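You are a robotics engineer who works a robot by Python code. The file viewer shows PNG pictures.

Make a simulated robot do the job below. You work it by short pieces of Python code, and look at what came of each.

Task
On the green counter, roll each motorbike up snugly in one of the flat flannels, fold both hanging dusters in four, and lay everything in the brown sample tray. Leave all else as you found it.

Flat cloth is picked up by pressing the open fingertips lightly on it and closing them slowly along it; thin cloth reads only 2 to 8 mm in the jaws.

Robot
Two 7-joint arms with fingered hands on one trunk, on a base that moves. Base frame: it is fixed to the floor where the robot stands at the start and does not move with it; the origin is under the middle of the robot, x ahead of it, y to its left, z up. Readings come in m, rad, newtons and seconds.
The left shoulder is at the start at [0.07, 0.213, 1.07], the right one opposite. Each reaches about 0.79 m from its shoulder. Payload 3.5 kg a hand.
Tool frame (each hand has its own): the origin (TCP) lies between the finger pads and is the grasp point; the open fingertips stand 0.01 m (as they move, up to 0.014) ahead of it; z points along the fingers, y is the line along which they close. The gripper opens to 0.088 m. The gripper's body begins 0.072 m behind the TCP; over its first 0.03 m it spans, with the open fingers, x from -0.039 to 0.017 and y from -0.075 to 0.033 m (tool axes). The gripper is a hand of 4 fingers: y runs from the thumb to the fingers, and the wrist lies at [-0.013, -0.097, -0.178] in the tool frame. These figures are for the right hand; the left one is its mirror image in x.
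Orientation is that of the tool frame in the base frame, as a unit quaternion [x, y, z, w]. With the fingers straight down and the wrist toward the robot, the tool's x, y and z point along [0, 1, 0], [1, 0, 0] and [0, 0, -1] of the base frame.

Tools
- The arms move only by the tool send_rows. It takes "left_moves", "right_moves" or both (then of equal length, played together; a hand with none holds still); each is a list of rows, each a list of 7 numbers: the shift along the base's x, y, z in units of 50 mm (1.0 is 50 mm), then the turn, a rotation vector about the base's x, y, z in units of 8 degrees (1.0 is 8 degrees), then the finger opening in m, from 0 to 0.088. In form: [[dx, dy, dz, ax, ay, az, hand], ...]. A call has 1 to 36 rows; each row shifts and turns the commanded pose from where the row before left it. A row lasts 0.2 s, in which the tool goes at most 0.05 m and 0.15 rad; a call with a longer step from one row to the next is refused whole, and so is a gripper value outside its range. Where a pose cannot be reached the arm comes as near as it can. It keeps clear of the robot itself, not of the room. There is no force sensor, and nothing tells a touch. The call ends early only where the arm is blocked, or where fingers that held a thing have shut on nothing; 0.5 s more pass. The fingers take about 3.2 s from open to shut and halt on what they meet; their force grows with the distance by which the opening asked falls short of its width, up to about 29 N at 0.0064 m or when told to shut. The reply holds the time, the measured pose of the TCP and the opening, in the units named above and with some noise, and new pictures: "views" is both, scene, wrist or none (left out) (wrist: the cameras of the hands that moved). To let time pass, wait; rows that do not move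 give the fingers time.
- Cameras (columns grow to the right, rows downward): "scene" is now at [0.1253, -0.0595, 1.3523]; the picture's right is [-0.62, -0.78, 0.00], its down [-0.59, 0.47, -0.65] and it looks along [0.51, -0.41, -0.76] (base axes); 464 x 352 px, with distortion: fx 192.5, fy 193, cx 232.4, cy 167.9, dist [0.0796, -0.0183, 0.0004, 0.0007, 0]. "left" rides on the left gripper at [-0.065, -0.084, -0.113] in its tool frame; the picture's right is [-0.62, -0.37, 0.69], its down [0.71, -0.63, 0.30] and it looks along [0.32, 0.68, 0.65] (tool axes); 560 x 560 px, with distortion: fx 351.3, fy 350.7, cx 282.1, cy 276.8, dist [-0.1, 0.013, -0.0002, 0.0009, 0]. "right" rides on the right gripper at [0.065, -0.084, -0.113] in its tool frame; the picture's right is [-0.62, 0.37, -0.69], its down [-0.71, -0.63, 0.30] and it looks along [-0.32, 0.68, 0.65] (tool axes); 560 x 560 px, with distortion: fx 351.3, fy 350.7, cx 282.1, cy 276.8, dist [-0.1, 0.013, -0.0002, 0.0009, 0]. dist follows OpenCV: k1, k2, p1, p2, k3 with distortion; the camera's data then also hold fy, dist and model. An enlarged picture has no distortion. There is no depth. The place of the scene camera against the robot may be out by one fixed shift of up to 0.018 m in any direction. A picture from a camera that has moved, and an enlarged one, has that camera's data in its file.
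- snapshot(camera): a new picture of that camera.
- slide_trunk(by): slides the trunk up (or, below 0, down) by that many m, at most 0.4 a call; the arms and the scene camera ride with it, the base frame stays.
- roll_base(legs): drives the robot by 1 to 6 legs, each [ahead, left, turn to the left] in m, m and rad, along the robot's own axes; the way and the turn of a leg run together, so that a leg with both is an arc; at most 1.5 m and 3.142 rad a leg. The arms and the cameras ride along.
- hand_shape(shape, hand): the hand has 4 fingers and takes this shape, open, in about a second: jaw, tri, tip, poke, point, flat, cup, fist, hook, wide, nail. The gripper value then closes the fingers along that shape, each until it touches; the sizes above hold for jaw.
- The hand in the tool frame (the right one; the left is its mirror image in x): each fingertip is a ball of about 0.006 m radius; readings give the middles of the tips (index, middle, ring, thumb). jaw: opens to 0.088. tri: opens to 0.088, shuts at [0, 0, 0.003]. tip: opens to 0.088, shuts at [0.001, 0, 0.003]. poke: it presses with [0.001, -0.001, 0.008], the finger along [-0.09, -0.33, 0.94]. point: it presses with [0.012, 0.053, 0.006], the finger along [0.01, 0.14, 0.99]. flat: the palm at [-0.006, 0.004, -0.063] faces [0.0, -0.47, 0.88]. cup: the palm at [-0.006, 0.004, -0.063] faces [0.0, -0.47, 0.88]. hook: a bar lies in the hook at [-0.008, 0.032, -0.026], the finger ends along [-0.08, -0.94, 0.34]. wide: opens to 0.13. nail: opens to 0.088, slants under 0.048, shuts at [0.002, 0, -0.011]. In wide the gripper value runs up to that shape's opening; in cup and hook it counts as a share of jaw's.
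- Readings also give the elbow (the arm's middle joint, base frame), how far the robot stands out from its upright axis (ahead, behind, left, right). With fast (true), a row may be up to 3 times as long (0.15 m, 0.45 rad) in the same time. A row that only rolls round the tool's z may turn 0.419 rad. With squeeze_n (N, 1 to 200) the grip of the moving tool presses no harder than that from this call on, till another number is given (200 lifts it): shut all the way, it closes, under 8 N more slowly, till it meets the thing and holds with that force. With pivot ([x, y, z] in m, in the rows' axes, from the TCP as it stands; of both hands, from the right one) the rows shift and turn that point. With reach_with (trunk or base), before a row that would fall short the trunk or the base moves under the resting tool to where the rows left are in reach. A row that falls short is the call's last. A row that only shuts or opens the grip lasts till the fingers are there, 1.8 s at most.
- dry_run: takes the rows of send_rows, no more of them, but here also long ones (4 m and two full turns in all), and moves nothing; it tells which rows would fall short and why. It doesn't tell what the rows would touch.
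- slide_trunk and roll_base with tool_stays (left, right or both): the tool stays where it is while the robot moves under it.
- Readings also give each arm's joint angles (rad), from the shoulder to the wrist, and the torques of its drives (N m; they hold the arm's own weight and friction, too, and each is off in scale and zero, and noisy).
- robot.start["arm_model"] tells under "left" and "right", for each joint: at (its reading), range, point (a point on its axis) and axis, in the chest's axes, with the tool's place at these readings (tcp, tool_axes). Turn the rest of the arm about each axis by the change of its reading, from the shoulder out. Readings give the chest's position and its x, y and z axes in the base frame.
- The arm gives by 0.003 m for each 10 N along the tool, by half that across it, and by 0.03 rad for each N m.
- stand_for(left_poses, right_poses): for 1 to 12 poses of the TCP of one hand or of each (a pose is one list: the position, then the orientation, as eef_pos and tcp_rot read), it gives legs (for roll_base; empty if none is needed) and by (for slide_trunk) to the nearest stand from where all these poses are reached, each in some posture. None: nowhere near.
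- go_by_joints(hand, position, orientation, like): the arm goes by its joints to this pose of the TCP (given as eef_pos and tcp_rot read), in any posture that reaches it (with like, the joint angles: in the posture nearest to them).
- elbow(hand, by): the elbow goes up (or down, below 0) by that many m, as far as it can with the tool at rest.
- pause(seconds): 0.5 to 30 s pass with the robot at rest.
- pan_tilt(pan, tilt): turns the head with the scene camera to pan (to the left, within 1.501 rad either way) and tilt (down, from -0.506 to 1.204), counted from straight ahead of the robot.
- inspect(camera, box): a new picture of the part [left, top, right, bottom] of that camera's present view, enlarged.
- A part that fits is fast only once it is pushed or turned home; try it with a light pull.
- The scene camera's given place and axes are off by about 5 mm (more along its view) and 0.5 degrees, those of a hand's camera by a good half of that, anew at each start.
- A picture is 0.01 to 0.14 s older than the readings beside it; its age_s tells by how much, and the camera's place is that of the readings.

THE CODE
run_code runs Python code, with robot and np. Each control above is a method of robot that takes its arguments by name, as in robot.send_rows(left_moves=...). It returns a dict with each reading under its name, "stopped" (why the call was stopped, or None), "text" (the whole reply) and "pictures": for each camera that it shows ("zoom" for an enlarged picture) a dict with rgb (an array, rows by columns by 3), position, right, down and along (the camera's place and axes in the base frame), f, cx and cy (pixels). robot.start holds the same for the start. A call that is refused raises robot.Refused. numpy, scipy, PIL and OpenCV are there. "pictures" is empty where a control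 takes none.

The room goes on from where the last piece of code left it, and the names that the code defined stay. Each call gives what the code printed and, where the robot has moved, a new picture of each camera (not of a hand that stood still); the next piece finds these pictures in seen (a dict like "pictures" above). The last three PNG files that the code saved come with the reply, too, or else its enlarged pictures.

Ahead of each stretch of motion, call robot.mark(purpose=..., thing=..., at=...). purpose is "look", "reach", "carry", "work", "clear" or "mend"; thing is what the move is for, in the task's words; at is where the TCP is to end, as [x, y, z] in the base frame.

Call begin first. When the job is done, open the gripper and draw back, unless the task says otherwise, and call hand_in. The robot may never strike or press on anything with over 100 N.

Request:
begin()

```text
The code runs in /workdir/runs/start0.
t: 0.0
left_eef_pos: [0.4567, -0.0891, 0.939]
left_tcp_rot: [0.708, 0.707, 0.001, -0.006]
left_grip_width: 0.0876
left_shape: jaw
left_fingertips: [[-0.0053, 0.0491, 0.0023], [0.0088, 0.0503, 0.0034], [0.0228, 0.0503, -0.0009], [-0.0001, -0.0504, 0.0017]]
left_joint angles: [2.347, -0.197, 1.182, 1.7, 1.145, -0.082, 0.312]
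left_joint torques: [10.16, 5.18, 2.73, -2.96, 0.28, 0.53, 0.02]
left_elbow: [0.2798, 0.129, 1.262]
right_eef_pos: [0.314, -0.4665, 0.9997]
right_tcp_rot: [0.71, 0.704, 0.002, 0.0]
right_grip_width: 0.0876
right_shape: jaw
right_fingertips: [[0.0044, 0.0484, 0.0011], [-0.0097, 0.0502, 0.0032], [-0.0229, 0.0505, -0.0003], [-0.0005, -0.0498, 0.0011]]
right_joint angles: [2.693, 0.098, -1.513, 2.147, -1.216, -0.33, -0.712]
right_joint torques: [6.34, -5.63, -2.6, -3.66, -0.65, 0.28, 0.02]
right_elbow: [0.1981, -0.2701, 1.332]
trunk travel left (down, up): [-0.634, 0.206]
robot x, y, heading: [-0.0034, -0.0023, 0.003]
stands out: [0.52, 0.26, 0.27, 0.53]
chest position: [0.0027, -0.0019, 1.0703]
chest axes: [[1.0, 0.0, -0.0024], [0.0, 1.0, 0.0017], [0.0024, -0.0017, 1.0]]
head pan, tilt: [-0.67, 0.855]
at 0 s; pictures: scene, right, left
```

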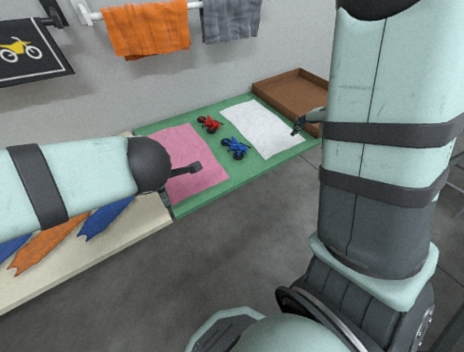

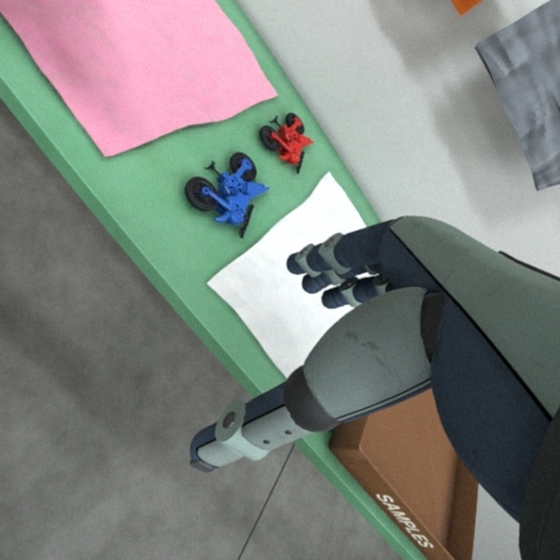

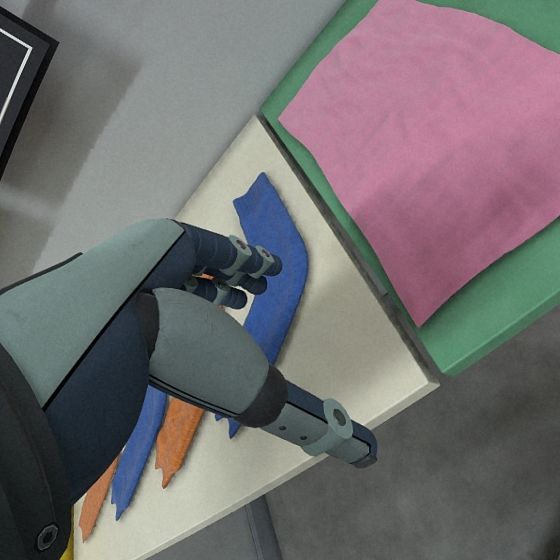

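```python
import numpy as np, cv2, json
from PIL import Image
S=robot.start
print(S.keys())
for k,v in S['pictures'].items():
    print(k,{a:(b if a!='rgb' else b.shape) for a,b in v.items()})
print(S['arm_model'])
r=robot.inspect(camera='scene',box=[130,60,340,220])
print(r['pictures'].keys())
r2=robot.inspect(camera='scene',box=[60,0,280,110])
```

```text
dict_keys(['stopped', 'text', 't', 'left_eef_pos', 'left_tcp_rot', 'left_grip_width', 'left_shape', 'left_fingertips', 'left_joint angles', 'left_joint torques', 'left_elbow', 'right_eef_pos', 'right_tcp_rot', 'right_grip_width', 'right_shape', 'right_fingertips', 'right_joint angles', 'right_joint torques', 'right_elbow', 'trunk travel left (down, up)', 'robot x, y, heading', 'stands out', 'chest position', 'chest axes', 'head pan, tilt', 'pictures', 'arm_model'])
scene {'position': array([ 0.1253, -0.0595,  1.3523]), 'right': array([-6.213e-01, -7.836e-01,  1.000e-04]), 'down': array([-0.593 ,  0.4701, -0.6538]), 'along': array([ 0.5122, -0.4063, -0.7567]), 'f': 192.5, 'cx': 232.4, 'cy': 167.9, 'fy': 193.0, 'dist': array([ 0.0796, -0.0183,  0.0004,  0.0007,  0.    ]), 'model': 'radial', 'age_s': 0.11, 'rgb': (352, 464, 3)}
right {'position': array([ 0.2296, -0.4006,  1.1133]), 'right': array([ 0.3605, -0.6258,  0.6917]), 'down': array([-0.6353, -0.7077, -0.3092]), 'along': array([ 0.683 , -0.328 , -0.6526]), 'f': 351.3, 'cx': 282.1, 'cy': 276.8, 'fy': 350.7, 'dist': array([-0.1   ,  0.013 , -0.0002,  0.0009,  0.    ]), 'model': 'radial', 'age_s': 0.115, 'rgb': (560, 560, 3)}
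left {'position': array([ 0.3734, -0.1557,  1.0524]), 'right': array([-0.3754, -0.613 , -0.6951]), 'down': array([-0.6304,  0.7187, -0.2933]), 'along': array([ 0.6795,  0.3281, -0.6563]), 'f': 351.3, 'cx': 282.1, 'cy': 276.8, 'fy': 350.7, 'dist': array([-0.1   ,  0.013 , -0.0002,  0.0009,  0.    ]), 'model': 'radial', 'age_s': 0.13, 'rgb': (560, 560, 3)}
{'left': {'at': [2.34799, -0.19775, 1.18159, 1.69943, 1.14563, -0.08221, 0.31154], 'range': [[-1.15192, 2.96706], [-0.40143, 2.56563], [-2.56563, 2.56563], [0.03491, 2.51327], [-1.46608, 1.46608], [-2.00713, 2.00713], [-3.00197, 3.00197]], 'point': [[0.0675, 0.1473, 0.0001], [0.0675, 0.2147, -0.0001], [0.1292, 0.1975, 0.061], [0.2772, 0.1309, 0.192], [0.3081, -0.0721, 0.1037], [0.3558, -0.0737, 0.0494], [0.3888, -0.0736, 0.0054]], 'axis': [[0.0, -1.0, 0.0017], [-0.703, 0.0012, 0.7112], [-0.6973, 0.1952, -0.6897], [0.7034, 0.371, -0.6062], [0.7092, -0.3101, 0.6331], [-0.2474, -0.9504, -0.1884], [-0.5997, -0.0025, 0.8002]], 'slides': [False, False, False, False, False, False, False], 'tcp': [0.4522, -0.0857, -0.1288], 'tool_axes': [[0.0022, 1.0, 0.0048], [1.0, -0.0022, -0.0026], [-0.0026, 0.0048, -1.0]]}, 'right': {'at': [2.69287, 0.09774, -1.51233, 2.14693, -1.2158, -0.32952, -0.71262], 'range': [[-1.15192, 2.96706], [-0.40143, 2.56563], [-2.56563, 2.56563], [0.03491, 2.51327], [-1.46608, 1.46608], [-2.00713, 2.00713], [-3.00197, 3.00197]], 'point': [[0.0675, -0.1435, 0.0006], [0.0675, -0.211, 0.0007], [0.1055, -0.2195, 0.0802], [0.1945, -0.2681, 0.2624], [0.1552, -0.4592, 0.1534], [0.2108, -0.4749, 0.1098], [0.2443, -0.4752, 0.0662]], 'axis': [[0.0, -1.0, 0.0017], [0.902, -0.0008, -0.4316], [0.4296, -0.0961, 0.8979], [0.903, 0.0574, -0.4259], [-0.366, 0.6219, -0.6923], [-0.525, -0.7522, -0.3982], [0.6086, -0.0047, -0.7935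]], 'slides': [False, False, False, False, False, False, False], 'tcp': [0.3093, -0.4631, -0.0672], 'tool_axes': [[0.0082, 1.0, 0.0004], [0.9999, -0.0082, 0.0086], [0.0086, 0.0003, -1.0]]}}
dict_keys(['zoom'])
at 0 s; pictures: 002_zoom.png, 003_zoom.png
```

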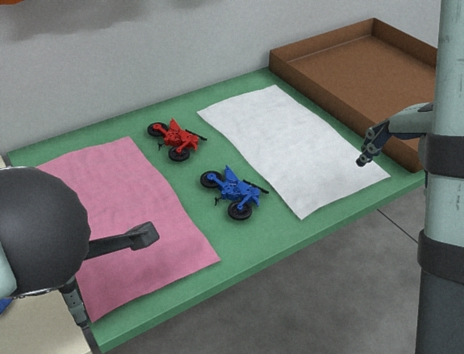

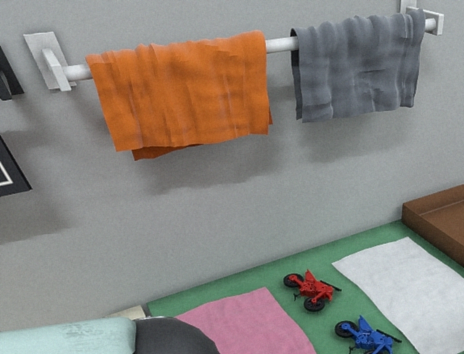

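```python
import os
from scipy.spatial.transform import Rotation as Rot
def K_of(p): return np.array([[p['f'],0,p['cx']],[0,p.get('fy',p['f']),p['cy']],[0,0,1.]])
def Rc(p): return np.stack([p['right'],p['down'],p['along']],1)
def dist_of(p):
    d=p.get('dist',None)
    return np.zeros(5) if d is None else np.array(d,float)
def ray(p,uv):
    n=cv2.undistortPointsIter(np.array([[uv]],float),K_of(p),dist_of(p),None,None,(3,50,1e-9))[0,0]
    d=Rc(p)@np.array([n[0],n[1],1.]); return np.array(p['position'],float),d/np.linalg.norm(d)
def onz(p,uv,z):
    o,d=ray(p,uv); return o+d*(z-o[2])/d[2]
def onx(p,uv,x):
    o,d=ray(p,uv); return o+d*(x-o[0])/d[0]
def proj(p,P):
    P=np.atleast_2d(np.array(P,float)); c=(P-p['position'])@Rc(p)
    uv,_=cv2.projectPoints(c,np.zeros(3),np.zeros(3),K_of(p),dist_of(p)); return uv[:,0]
def tri(*obs):
    A=np.zeros((3,3));b=np.zeros(3);rs=[]
    for p,uv in obs:
        o,d=ray(p,uv);M=np.eye(3)-np.outer(d,d);A+=M;b+=M@o;rs.append((o,d))
    X=np.linalg.solve(A,b)
    return X,[float(np.linalg.norm(np.cross(X-o,d))) for o,d in rs]
def save(name,im,s=1):
    if s!=1: im=cv2.resize(im,None,fx=s,fy=s,interpolation=cv2.INTER_CUBIC)
    Image.fromarray(im).save(name)
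np.set_printoptions(precision=4,suppress=True,linewidth=150)
P0=S['pictures']; Z1=r['pictures']['zoom']; Z2=r2['pictures']['zoom']
print({a:(b if a!='rgb' else b.shape) for a,b in Z1.items()})
print('white near-left',tri((Z1,(301,219)),(P0['right'],(207,284))))
print('white far-left',tri((Z1,(196,111)),(P0['right'],(330,172))))
print('pink far-right',tri((Z1,(131,137)),(P0['right'],(277,95))))
print('pink near-right',tri((Z1,(220,260)),(P0['right'],(105,156))))
print('pink near-left',tri((Z1,(91,321)),(P0['left'],(420,326))))
print('grey corner',tri((Z2,(302,122)),(P0['right'],(476,46))))
save('a.png',P0['right']['rgb'],2);save('b.png',P0['scene']['rgb'],2.5)
```

```text
{'position': array([ 0.1253, -0.0595,  1.3523]), 'right': array([-0.6213, -0.7836,  0.0001]), 'down': array([-0.593 ,  0.4701, -0.6538]), 'along': array([ 0.5122, -0.4063, -0.7567]), 'f': 434.6, 'cx': 226.6, 'cy': 237.7, 'age_s': 0.11, 'rgb': (354, 464, 3)}
white near-left (array([ 0.4484, -0.4776,  0.8111]), [0.002371582642306717, 0.002371582642306726])
white far-left (array([ 0.8241, -0.5284,  0.8123]), [0.0026859583328250262, 0.002685958332825142])
pink far-right (array([ 0.8233, -0.3648,  0.8187]), [0.003364387784504796, 0.0033643877845050746])
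pink near-right (array([ 0.4667, -0.3153,  0.81  ]), [0.003738302854665529, 0.003738302854665407])
pink near-left (array([ 0.488 , -0.1061,  0.8062]), [0.0040939426393858174, 0.004093942639385877])
grey corner (array([ 0.8223, -0.4862,  1.1028]), [0.0018925270221223681, 0.0018925270221227565])
at 0 s; pictures: a.png, b.png
```

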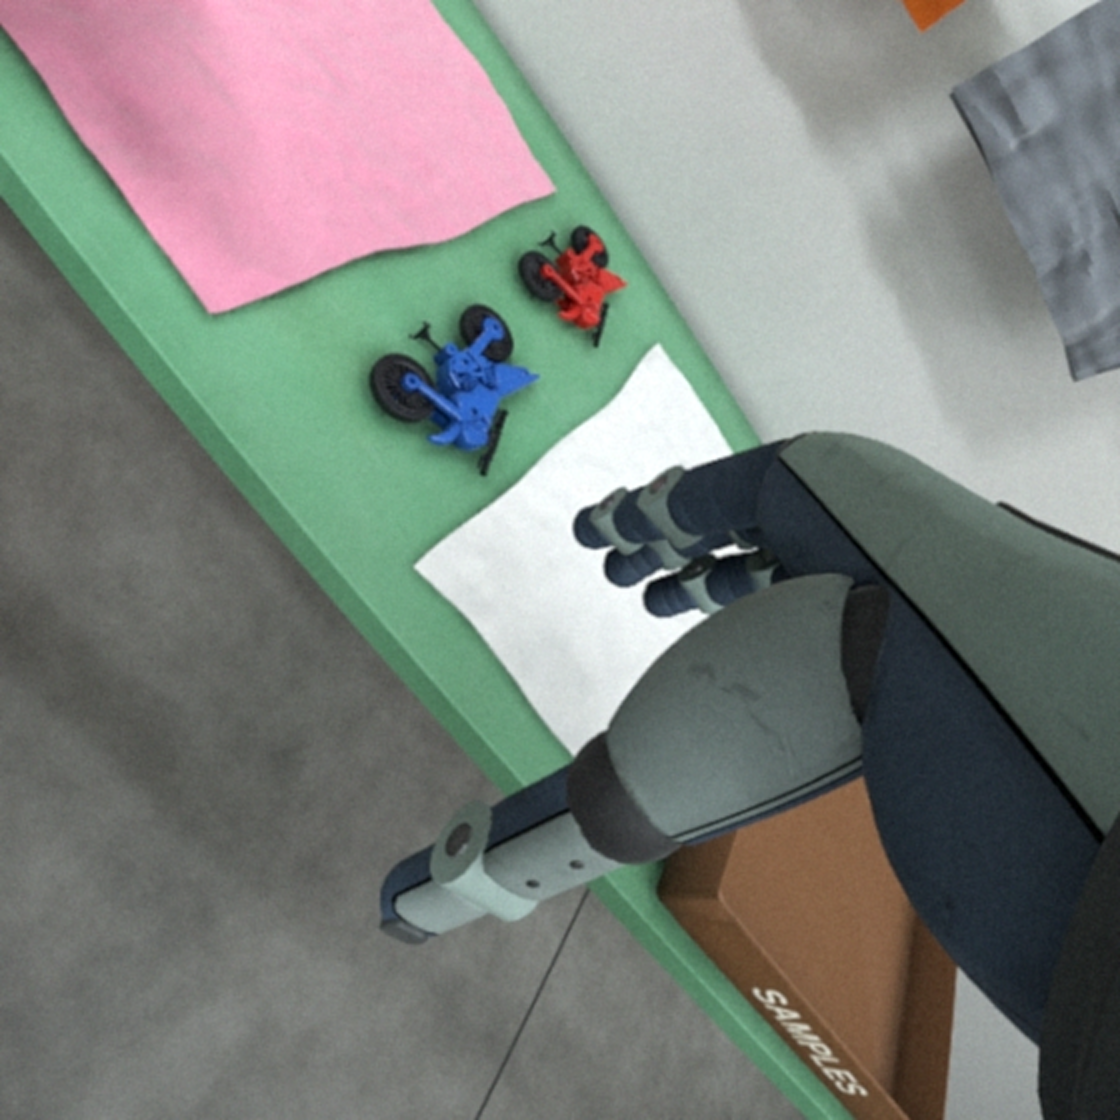

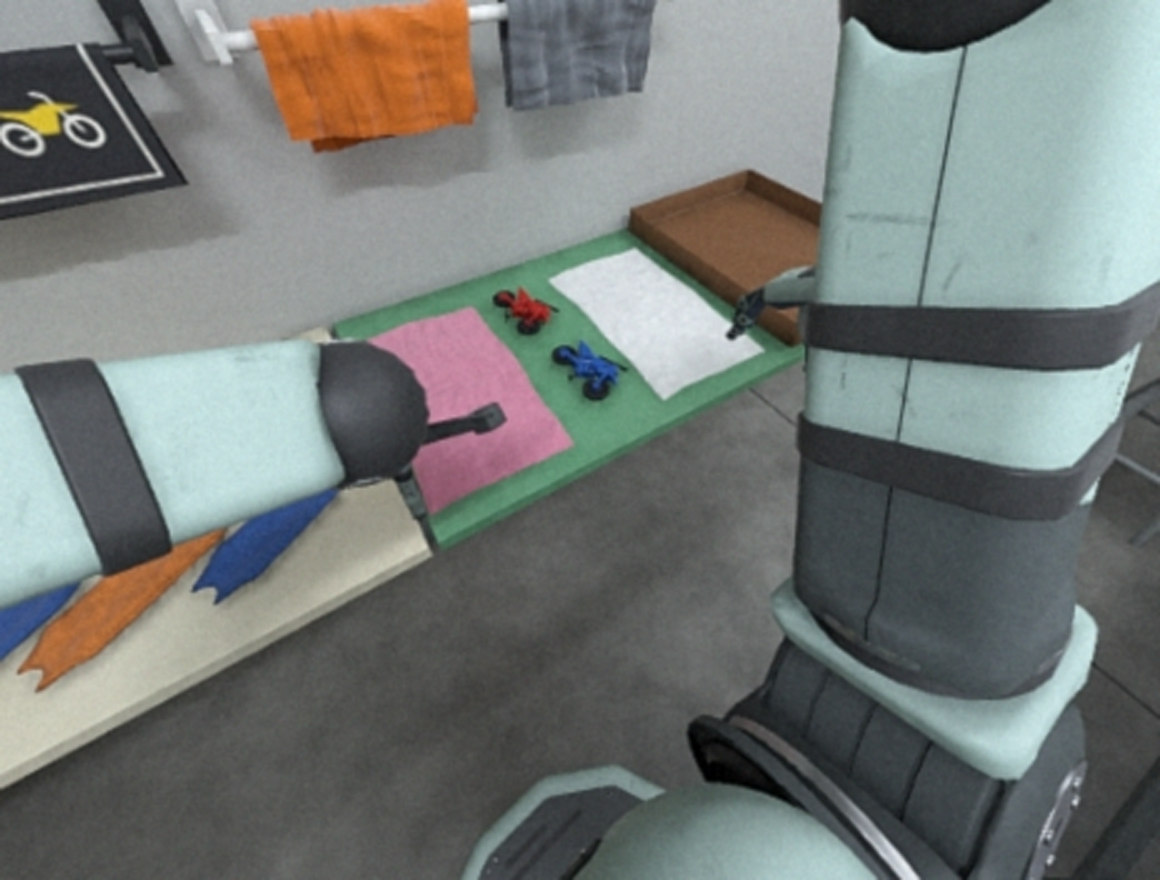

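```python
def ortho(p,z,xr=(0.35,0.95),yr=(-1.1,0.05),res=0.001,grid=0.05):
    xs=np.arange(xr[1],xr[0],-res); ys=np.arange(yr[1],yr[0],-res)
    X,Y=np.meshgrid(xs,ys,indexing='ij'); P=np.stack([X.ravel(),Y.ravel(),np.full(X.size,z)],1)
    c=(P-p['position'])@Rc(p); zz=c[:,2]; x=c[:,0]/zz;y=c[:,1]/zz;r2=x*x+y*y;k=dist_of(p)
    f=1+k[0]*r2+k[1]*r2*r2
    u=(x*f+2*k[2]*x*y+k[3]*(r2+2*x*x))*p['f']+p['cx'];v=(y*f+k[2]*(r2+2*y*y)+2*k[3]*x*y)*p.get('fy',p['f'])+p['cy']
    bad=(zz<0.01)|(r2>3);u[bad]=-10;v[bad]=-10
    im=cv2.remap(p['rgb'],u.reshape(X.shape).astype('f4'),v.reshape(X.shape).astype('f4'),cv2.INTER_CUBIC).copy()
    ov=im.copy()
    if grid:
        for gx in np.arange(np.ceil(xr[0]/grid)*grid,xr[1],grid):
            i=int(round((xr[1]-gx)/res));cv2.line(ov,(0,i),(im.shape[1],i),(255,255,0),1)
        for gy in np.arange(np.ceil(yr[0]/grid)*grid,yr[1],grid):
            j=int(round((yr[1]-gy)/res));cv2.line(ov,(j,0),(j,im.shape[0]),(255,255,0),1)
        im=cv2.addWeighted(im,0.7,ov,0.3,0)
        for gx in np.arange(np.ceil(xr[0]/grid)*grid,xr[1],grid):
            i=int(round((xr[1]-gx)/res));cv2.putText(im,'%.2f'%gx,(0,i-2),0,0.4,(255,255,0),1)
        for gy in np.arange(np.ceil(yr[0]/grid)*grid,yr[1],grid):
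            j=int(round((yr[1]-gy)/res));cv2.putText(im,'%.2f'%gy,(j-18,10),0,0.35,(255,255,0),1)
    return im
save('a.png',np.vstack([ortho(Z1,0.81),ortho(P0['right'],0.81)]))
save('b.png',ortho(P0['left'],0.81,yr=(-0.5,0.4)))
zb=robot.inspect(camera='right',box=[170,100,330,260])['pictures']['zoom']
save('c.png',zb['rgb'],1.5)
```

```text
at 0 s; pictures: a.png, b.png, c.png
```

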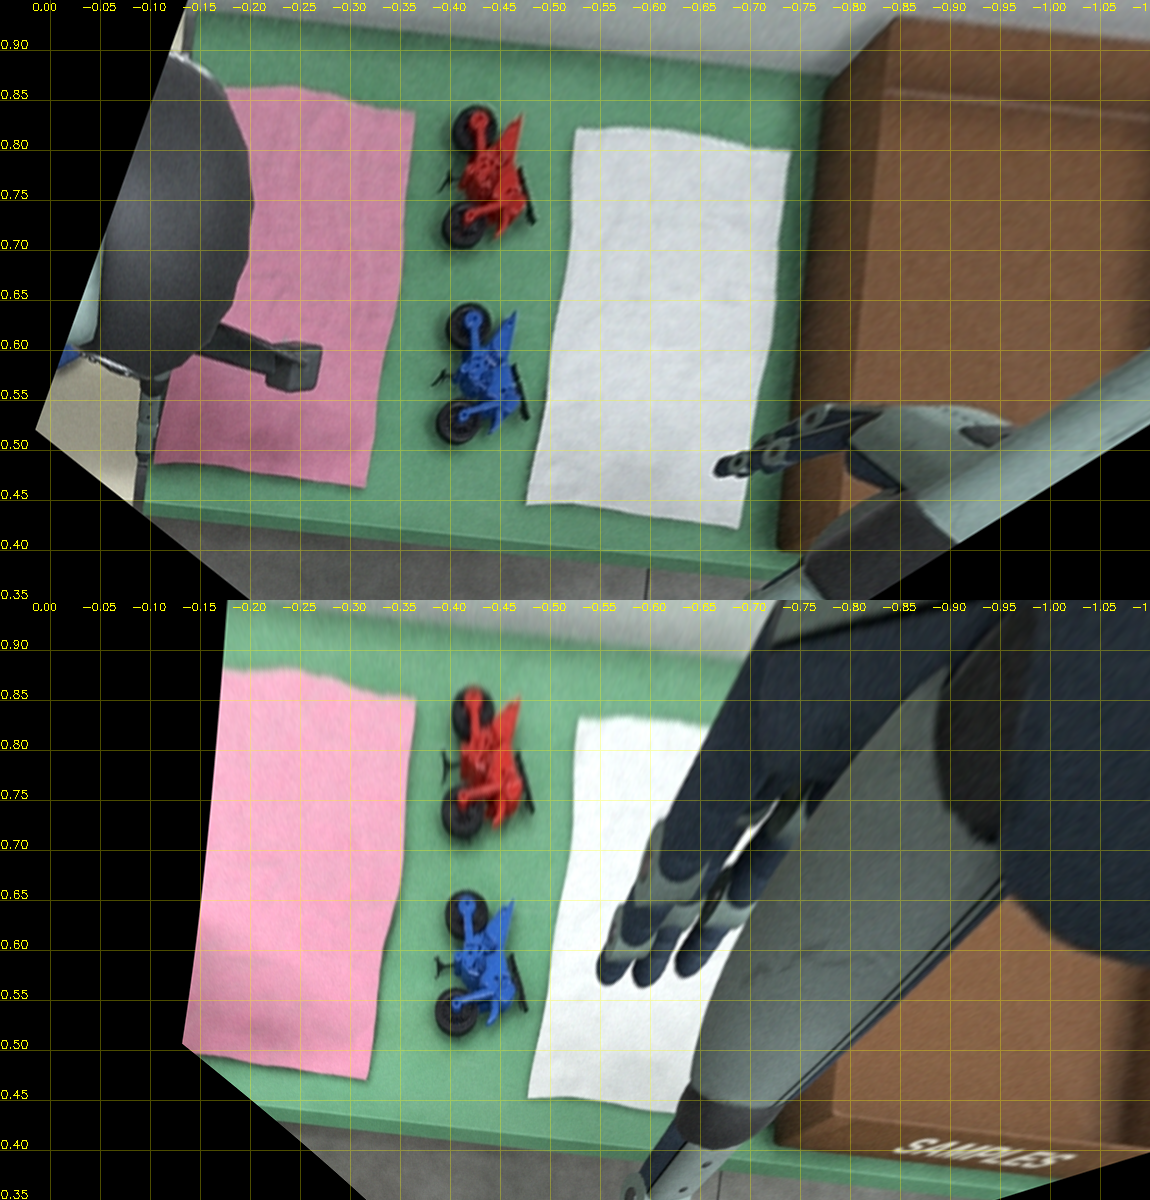

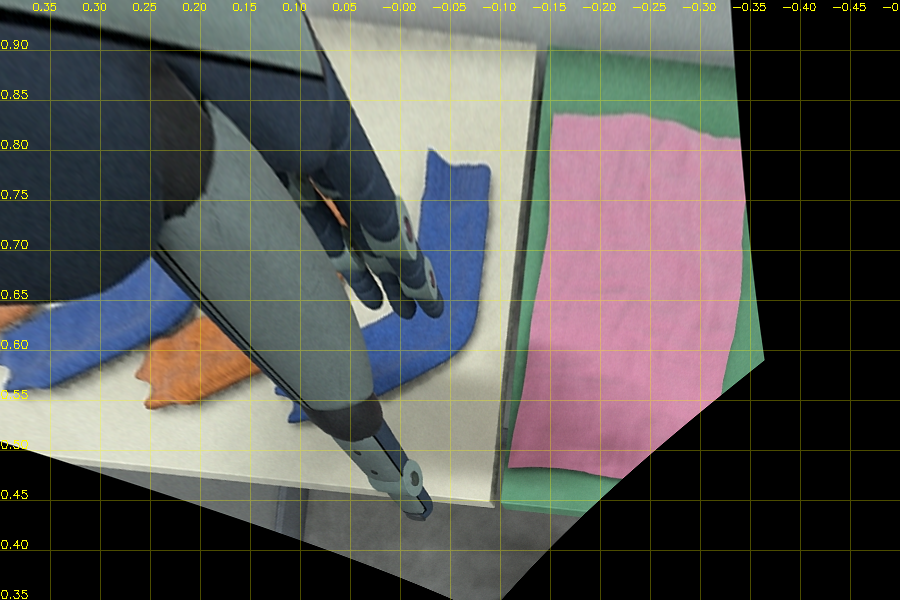

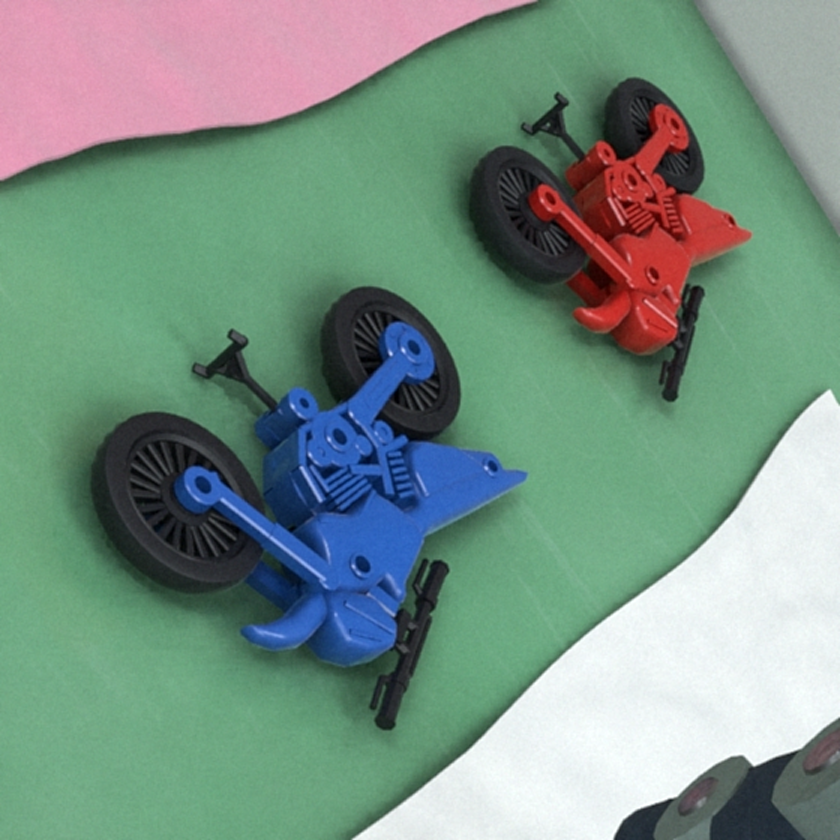

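```python
robot.mark(purpose='look',thing='hanging dusters',at=list(S['right_eef_pos']))
r=robot.pan_tilt(pan=-0.5,tilt=0.45)
A0=r['pictures']['scene']
A0z=robot.inspect(camera='scene',box=[140,60,340,200])['pictures']['zoom']
print(r['text'])
```

```text
t: 1.3
left_eef_pos: [0.4569, -0.0895, 0.9393]
left_tcp_rot: [0.708, 0.707, 0.0, -0.006]
left_grip_width: 0.0876
left_shape: jaw
left_fingertips: [[-0.0053, 0.0491, 0.0023], [0.0088, 0.0503, 0.0034], [0.0228, 0.0503, -0.0009], [-0.0001, -0.0504, 0.0017]]
left_joint angles: [2.347, -0.199, 1.182, 1.695, 1.147, -0.086, 0.309]
left_joint torques: [10.37, 5.39, 2.73, -3.08, 0.27, 0.53, 0.05]
left_elbow: [0.28, 0.128, 1.262]
right_eef_pos: [0.3135, -0.4664, 0.9998]
right_tcp_rot: [0.71, 0.704, 0.003, -0.001]
right_grip_width: 0.0876
right_shape: jaw
right_fingertips: [[0.0044, 0.0484, 0.0011], [-0.0097, 0.0502, 0.0032], [-0.0229, 0.0505, -0.0003], [-0.0005, -0.0498, 0.0011]]
right_joint angles: [2.693, 0.098, -1.513, 2.147, -1.216, -0.332, -0.712]
right_joint torques: [5.96, -5.69, -2.45, -3.74, -0.62, 0.3, 0.0]
right_elbow: [0.197, -0.2698, 1.3319]
trunk travel left (down, up): [-0.634, 0.206]
robot x, y, heading: [-0.0034, -0.0023, 0.003]
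stands out: [0.52, 0.26, 0.27, 0.53]
chest position: [0.0027, -0.0019, 1.0703]
chest axes: [[1.0, 0.0, -0.0024], [0.0, 1.0, 0.0017], [0.0024, -0.0017, 1.0]]
head pan, tilt: [-0.499, 0.45]
at 1 s; pictures: scene, 006_zoom.png
```

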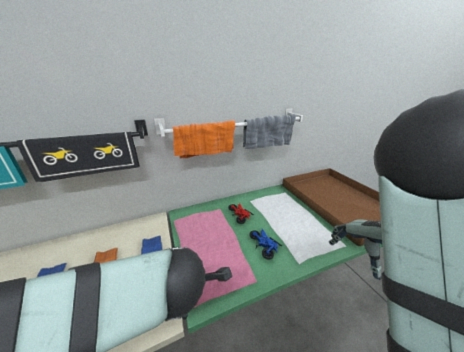

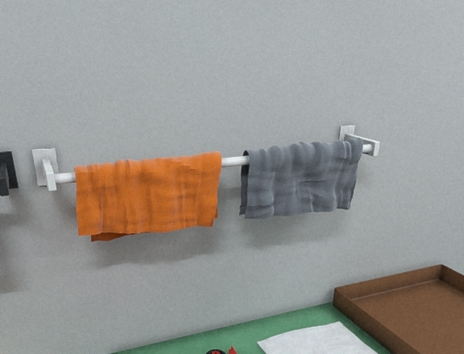

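```python
# counter edge direction
for nm,p,pts in [('scene front',Z1,[(98,351),(300,244),(423,174)]),('scene back',Z1,[(10,154),(268,68)])]:
    print(nm,[onz(p,q,0.81) for q in pts])
zo=robot.inspect(camera='scene',box=[150,105,245,175])['pictures']['zoom']
zg=robot.inspect(camera='scene',box=[225,95,320,165])['pictures']['zoom']
save('a.png',np.hstack([zo['rgb'],zg['rgb']]),1.5)
def onplane(p,uv,P,n):
    o,d=ray(p,uv); return o+d*np.dot(np.array(P)-o,n)/np.dot(d,n)
th=np.radians(-5.5); n=np.array([np.cos(th),np.sin(th),0])
for q in [(76,167),(221,153),(78,235),(215,225),(245,151),(362,140),(246,218),(349,208),(58,178)]:
    print(q,onplane(A0z,q,[0.822,-0.486,1.1],n))
AM=S['arm_model']
def fk(h,q,all=False):
    m=AM[h];R=np.eye(3);t=np.zeros(3);pts=[];axs=[]
    for i in range(7):
        a=np.array(m['axis'][i]);a/=np.linalg.norm(a);p=np.array(m['point'][i])
        pts.append(R@p+t);axs.append(R@a)
        Ri=Rot.from_rotvec(a*(q[i]-m['at'][i])).as_matrix()
        t=R@(p-Ri@p)+t;R=R@Ri
    T=np.array(m['tool_axes']).T;U,_,V=np.linalg.svd(T);T=U@V
    P=R@np.array(m['tcp'])+t
    return (P,R@T,np.array(pts),np.array(axs)) if all else (P,R@T)
for h in ['left','right']:
    P,R,pts,axs=fk(h,AM[h]['at'],True);print(h,P,np.linalg.norm(np.diff(pts,axis=0),axis=1),(pts-P)@R, axs[6]@R)
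```

```text
scene front [array([ 0.442 , -0.0898,  0.81  ]), array([ 0.4075, -0.4359,  0.81  ]), array([ 0.3865, -0.7401,  0.81  ])]
scene back [array([ 0.93  , -0.1509,  0.81  ]), array([ 0.8657, -0.7782,  0.81  ])]
(76, 167) [ 0.8497 -0.1985  1.2247]
(221, 153) [ 0.8268 -0.436   1.2251]
(78, 235) [ 0.8507 -0.1875  1.116 ]
(215, 225) [ 0.8279 -0.4249  1.0969]
(245, 151) [ 0.8225 -0.481   1.2247]
(362, 140) [ 0.7985 -0.7303  1.2245]
(246, 218) [ 0.8219 -0.487   1.1013]
(349, 208) [ 0.7994 -0.7211  1.0888]
(58, 178) [ 0.8524 -0.1706  1.2108]
left [ 0.4522 -0.0857 -0.1288] [0.0674 0.0885 0.2086 0.2235 0.0723 0.055 ] [[ 0.2328 -0.3855 -0.1268]
 [ 0.3002 -0.3857 -0.1263]
 [ 0.2834 -0.3241 -0.1876]
 [ 0.2177 -0.1763 -0.3193]
 [ 0.0144 -0.1447 -0.2321]
 [ 0.0126 -0.0969 -0.1779]
 [ 0.0126 -0.0638 -0.134 ]] [ 0.     -0.6018 -0.7987]
right [ 0.3093 -0.4631 -0.0672] [0.0675 0.0885 0.2085 0.2235 0.0724 0.055 ] [[ 0.3176 -0.2438 -0.0698]
 [ 0.2501 -0.2433 -0.0699]
 [ 0.242  -0.2045 -0.1491]
 [ 0.1942 -0.1136 -0.3305]
 [ 0.0027 -0.1522 -0.2219]
 [-0.0125 -0.0969 -0.1778]
 [-0.0126 -0.0637 -0.134 ]] [-0.      0.6018  0.7987]
at 1 s; pictures: a.png
```

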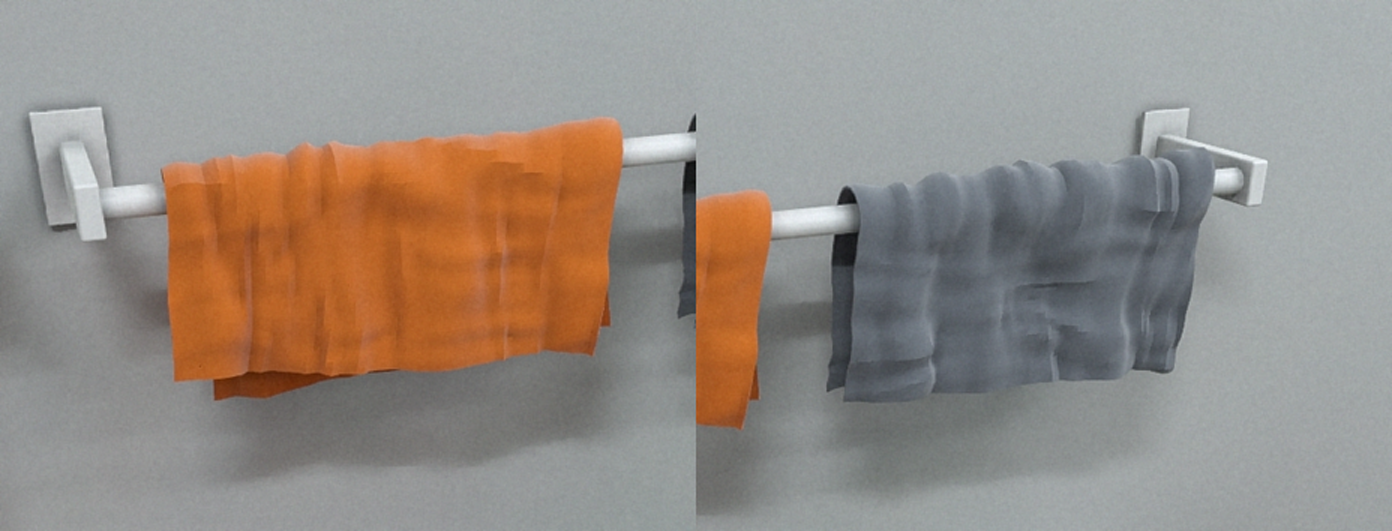

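```python
sb=robot.inspect(camera='scene',box=[215,195,295,265])['pictures']['zoom']
rb=robot.inspect(camera='right',box=[175,140,280,245])['pictures']['zoom']
rr=robot.inspect(camera='right',box=[240,95,335,190])['pictures']['zoom']
def gridim(im,s=2,step=50):
    im=cv2.resize(im,None,fx=s,fy=s,interpolation=cv2.INTER_CUBIC).copy();ov=im.copy()
    for x in range(0,int(im.shape[1]/s),step): cv2.line(ov,(int(x*s),0),(int(x*s),im.shape[0]),(255,255,0),1)
    for y in range(0,int(im.shape[0]/s),step): cv2.line(ov,(0,int(y*s)),(im.shape[1],int(y*s)),(255,255,0),1)
    im=cv2.addWeighted(im,0.75,ov,0.25,0)
    for x in range(0,int(im.shape[1]/s),step): cv2.putText(im,str(x),(int(x*s)+2,12),0,0.4,(255,255,0),1)
    for y in range(0,int(im.shape[0]/s),step): cv2.putText(im,str(y),(2,int(y*s)-2),0,0.4,(255,255,0),1)
    return im
save('a.png',gridim(sb['rgb'],2));save('b.png',gridim(rb['rgb'],1.5));save('c.png',gridim(rr['rgb'],1.5))
```

```text
at 1 s; pictures: a.png, b.png, c.png
```

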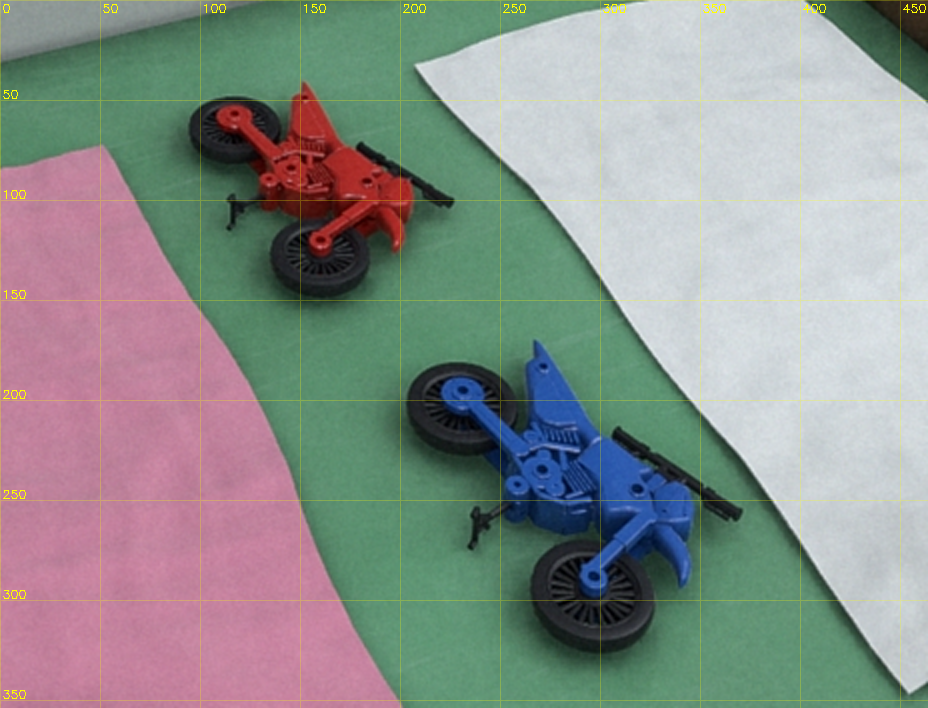

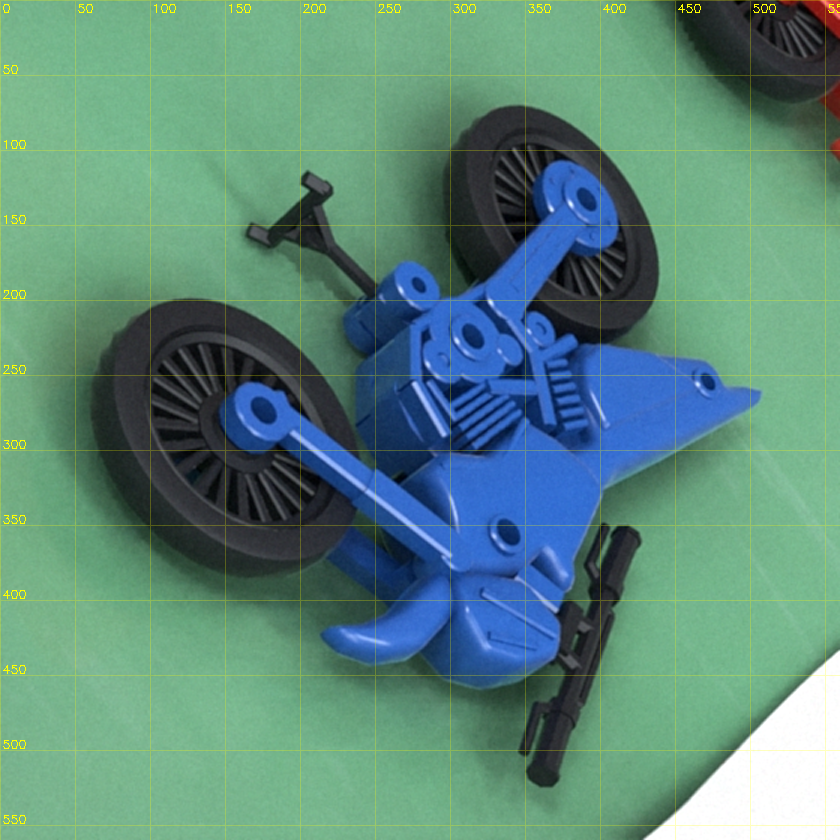

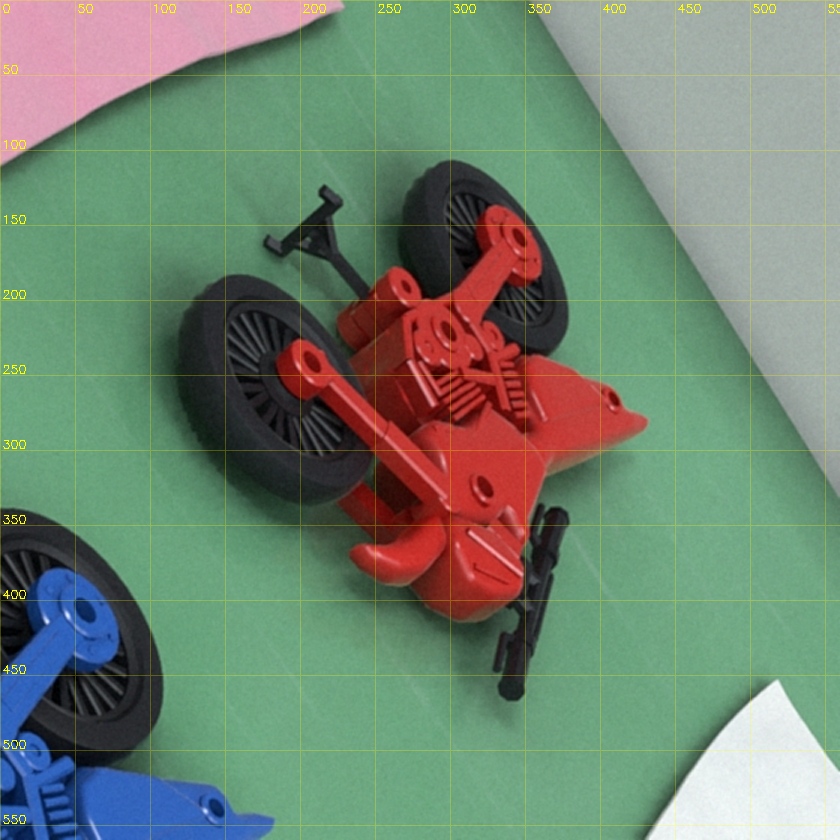

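```python
TH=np.radians(-5.5); RC=Rot.from_euler('z',TH).as_matrix()
def toC(P): return np.array(P,float)@RC
def toB(P): return np.array(P,float)@RC.T
fb={'rear hub':((231.5,195),(391,133)),'front hub':((297,288),(176,273)),'tail tip':((268.5,170),(507,262)),'tail hole':((271.5,183),(472,255)),
'tank hole':((318.5,244),(338,357)),'engine hole':((271,234.5),(313,223)),'stand pivot':((258.5,242.5),(279,190)),'bar rear':((308,216),(418,357)),'bar front':((369,257),(361,517)),'fender tip':((342,293),(215,423)),'stand a':((237,254),(206,117)),'stand b':((235,274),(167,153))}
for k,(a,b) in fb.items():
    X,e=tri((sb,a),(rb,b));print('blue',k,toC(X),round(e[0],4))
fr={'rear hub':((117,56.5),(346,157)),'front hub':((160,120),(207,241)),'tail tip':((151.5,41),(431,281)),'tank hole':((183.5,91),(322,325)),'engine hole':((145.5,84),(299,222)),'stand pivot':((134,89),(271,191)),'bar rear':((179.5,73),(372,344)),'bar front':((226,101),(340,460))}
for k,(a,b) in fr.items():
    X,e=tri((sb,a),(rr,b));print('red',k,toC(X),round(e[0],4))
print('white corners',[ (toC(x[0]),x[1][0]) for x in [tri((sb,(207,32.5)),(rr,(519,453))),tri((sb,(455,346)),(P0['right'],(207,283.5))),tri((sb,(52,73)),(rr,(229,5)))]])
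```

```text
blue rear hub [ 0.6583 -0.3535  0.8252] 0.0035
blue front hub [ 0.5643 -0.3526  0.8246] 0.0036
blue tail tip [ 0.6752 -0.3973  0.8194] 0.0032
blue tail hole [ 0.6586 -0.3897  0.8232] 0.0033
blue tank hole [ 0.5911 -0.3883  0.8243] 0.0031
blue engine hole [ 0.6119 -0.3606  0.8253] 0.0032
blue stand pivot [ 0.6113 -0.3498  0.823 ] 0.0037
blue bar rear [ 0.623  -0.4008  0.8173] 0.0034
blue bar front [ 0.5723 -0.4201  0.8164] 0.0031
blue fender tip [ 0.553  -0.3829  0.8173] 0.0032
blue stand a [ 0.6054 -0.3282  0.8248] 0.0025
blue stand b [ 0.6053 -0.3275  0.807 ] 0.0038
red rear hub [ 0.852  -0.3406  0.8263] 0.0035
red front hub [ 0.7578 -0.3398  0.8254] 0.0034
red tail tip [ 0.8706 -0.3848  0.8185] 0.0034
red tank hole [ 0.7836 -0.3752  0.8258] 0.0034
red engine hole [ 0.8062 -0.3486  0.8254] 0.0035
red stand pivot [ 0.806  -0.3372  0.8236] 0.0035
red bar rear [ 0.8171 -0.3883  0.8175] 0.0034
red bar front [ 0.7645 -0.4076  0.8179] 0.0028
white corners [(array([ 0.8697, -0.445 ,  0.8119]), 0.0034272909417135205), (array([ 0.4922, -0.4315,  0.8103]), 0.003279478383579105), (array([ 0.8716, -0.2831,  0.8114]), 0.0038992368938197716)]
at 1 s; pictures: none, as the robot has not moved
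```

```python
from scipy.optimize import least_squares
RD=np.array([[0,1,0],[1,0,0],[0,0,-1.]]).T   # fingers down, wrist toward the robot
def ori(yaw=0,pitch=0,side=0):
    "counter frame: yaw about z; pitch>0 fingers point ahead (about tool x); side: lean about the closing line"
    return Rot.from_euler('z',yaw,degrees=True).as_matrix()@Rot.from_euler('x',side,degrees=True).as_matrix()@Rot.from_euler('y',-pitch,degrees=True).as_matrix()@RD
def ik(h,P,R,q0=None,w=0.02):
    rg=np.array(AM[h]['range']);q0=np.array(AM[h]['at'] if q0 is None else q0)
    def f(q):
        p,r_=fk(h,q);return np.r_[(p-P)*10,Rot.from_matrix(r_@R.T).as_rotvec()*2,w*0.1*(q-q0)]
    s=least_squares(f,np.clip(q0,rg[:,0]+0.04,rg[:,1]-0.04),bounds=(rg[:,0]+0.03,rg[:,1]-0.03))
    return s.x,np.linalg.norm(s.fun[:3])/10,np.linalg.norm(s.fun[3:6])/2
def chk(h,Pc,R,stand,q0=None):
    q,e,a=ik(h,np.array(Pc)-np.array(stand),R,q0);el=fk(h,q,True)[2][3]+np.array(stand)
    print(h,np.round(Pc,3),'err %.3f %.2f'%(e,a),np.round(q,2),'elbow',np.round(el,2));return q
for st in [(0.20,-0.17,1.10),(0.20,-0.17,1.2)]:
    print(st)
    for u in [0.51,0.6,0.7,0.8,0.89]:
        chk('right',[u,-0.255,0.82],ori(15,0 if u<0.85 else 15),st)
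    chk('right',[0.61,-0.37,0.82],ori(90),st)
    chk('right',[0.63,-0.17,0.82],ori(0),st)
    chk('right',[0.80,-0.36,0.82],ori(90,0,20),st)
sn=robot.snapshot(camera='scene');print(sn.keys(),sn['text'][:300])
def pose7(Pc,R): return list(toB(Pc))+list(Rot.from_matrix(RC@R).as_quat())
print(robot.stand_for(left_poses=[pose7([u,-0.085,0.82],ori(-15)) for u in (0.51,0.7,0.88)],right_poses=[pose7([u,-0.255,0.82],ori(15)) for u in (0.51,0.7,0.88)])['text'])
```

```text
(0.2, -0.17, 1.1)
right [ 0.51  -0.255  0.82 ] err 0.028 0.09 [1.78 0.24 1.15 2.48 1.44 0.66 0.44] elbow [ 0.56 -0.42  1.15]
right [ 0.6   -0.255  0.82 ] err 0.000 0.00 [ 2.43 -0.37  0.2   2.36 -0.04  0.63  0.17] elbow [ 0.47 -0.27  1.29]
right [ 0.7   -0.255  0.82 ] err 0.000 0.00 [ 2.31 -0.37  0.01  1.99 -0.19  0.37  0.1 ] elbow [ 0.49 -0.27  1.27]
right [ 0.8   -0.255  0.82 ] err 0.000 0.00 [ 2.11 -0.37 -0.17  1.53 -0.29  0.1   0.16] elbow [ 0.52 -0.28  1.22]
right [ 0.89  -0.255  0.82 ] err 0.000 0.00 [ 1.89 -0.37 -0.36  1.21 -0.3   0.27  0.28] elbow [ 0.54 -0.28  1.16]
right [ 0.61 -0.37  0.82] err 0.000 0.00 [ 1.99 -0.15 -0.75  1.82 -1.42 -0.21 -1.44] elbow [ 0.55 -0.36  1.2 ]
right [ 0.63 -0.17  0.82] err 0.000 0.00 [ 2.32 -0.37  0.65  2.07  0.64  0.31  0.66] elbow [ 0.48 -0.26  1.27]
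right [ 0.8  -0.36  0.82] err 0.015 0.07 [ 1.46  0.18  0.62  0.2   0.   -1.6  -1.59] elbow [ 0.56 -0.42  1.05]
(0.2, -0.17, 1.2)
right [ 0.51  -0.255  0.82 ] err 0.000 0.00 [ 1.08  0.54  0.74  2.37 -1.44  1.42 -2.54] elbow [ 0.49 -0.52  1.06]
right [ 0.6   -0.255  0.82 ] err 0.000 0.00 [ 2.01 -0.37  0.14  2.16  0.09  0.82  0.19] elbow [ 0.53 -0.27  1.29]
right [ 0.7   -0.255  0.82 ] err 0.000 0.00 [ 1.97 -0.37 -0.03  1.82 -0.11  0.51  0.11] elbow [ 0.53 -0.27  1.28]
right [ 0.8   -0.255  0.82 ] err 0.000 0.00 [ 1.81 -0.37 -0.23  1.35 -0.23  0.2   0.18] elbow [ 0.54 -0.28  1.24]
right [ 0.89  -0.255  0.82 ] err 0.000 0.00 [ 1.58 -0.31 -0.36  0.95 -0.2   0.29  0.26] elbow [ 0.55 -0.3   1.18]
right [ 0.61 -0.37  0.82] err 0.000 0.00 [ 1.7  -0.1  -0.7   1.61 -1.36 -0.04 -1.45] elbow [ 0.56 -0.37  1.22]
right [ 0.63 -0.17  0.82] err 0.000 0.00 [ 1.91 -0.37  0.57  1.87  0.76  0.51  0.6 ] elbow [ 0.53 -0.26  1.27]
right [ 0.8  -0.36  0.82] err 0.028 0.14 [ 1.3   0.18  0.63  0.2   0.   -1.41 -1.68] elbow [ 0.54 -0.42  1.1 ]
dict_keys(['stopped', 'text', 'taken', 'pictures']) taken
legs: [[0.375, -0.15, 0.0]]
by: 0.2
at 1 s; pictures: scene
```

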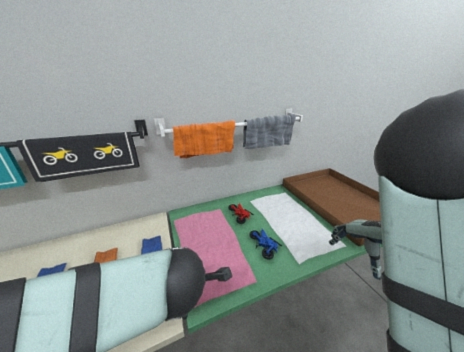

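```python
for us,pit in [((0.51,),0),((0.7,),0),((0.8,),0),((0.88,),0),((0.88,),20),((0.51,0.7,0.8),0),((0.51,0.7,0.88),20)]:
    t=robot.stand_for(left_poses=[pose7([u,-0.085,0.82],ori(-15,pit)) for u in us],right_poses=[pose7([u,-0.255,0.82],ori(15,pit)) for u in us])['text']
    print(us,pit,t.replace('\n',' '))
for z in (0.1,0.2,0.3,0.4):
    print(z,[onz(P0['scene'],q,z)[:2] for q in [(186,350),(193,331),(218,310),(246,306),(266,316)]])
print([toC(onz(P0['left'],q,0.02)) for q in [(258,505),(268,555)]])
```

```text
(0.51,) 0 legs: [] by: 0.0
(0.7,) 0 legs: [[0.15, -0.075, 0.0]] by: 0.0
(0.8,) 0 legs: [[0.225, -0.15, 0.0]] by: 0.0
(0.88,) 0 legs: [[0.3, -0.15, 0.0]] by: 0.0
(0.88,) 20 legs: [[0.3, -0.075, 0.0]] by: 0.0
(0.51, 0.7, 0.8) 0 legs: [[0.3, -0.15, 0.0]] by: 0.2
(0.51, 0.7, 0.88) 20 legs: [[0.3, -0.15, 0.0]] by: 0.2
0.1 [array([0.2414, 0.1212]), array([0.2767, 0.0641]), array([ 0.2648, -0.0755]), array([ 0.1875, -0.1989]), array([ 0.0959, -0.2524])]
0.2 [array([0.2321, 0.1067]), array([0.2646, 0.0542]), array([ 0.2537, -0.0742]), array([ 0.1825, -0.1878]), array([ 0.0983, -0.237 ])]
0.3 [array([0.2228, 0.0923]), array([0.2525, 0.0444]), array([ 0.2426, -0.0729]), array([ 0.1776, -0.1767]), array([ 0.1006, -0.2216])]
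0.4 [array([0.2136, 0.0779]), array([0.2405, 0.0345]), array([ 0.2314, -0.0716]), array([ 0.1726, -0.1655]), array([ 0.103 , -0.2062])]
[array([0.6344, 1.0139, 0.02  ]), array([0.4658, 1.0326, 0.02  ])]
at 1 s; pictures: scene
```

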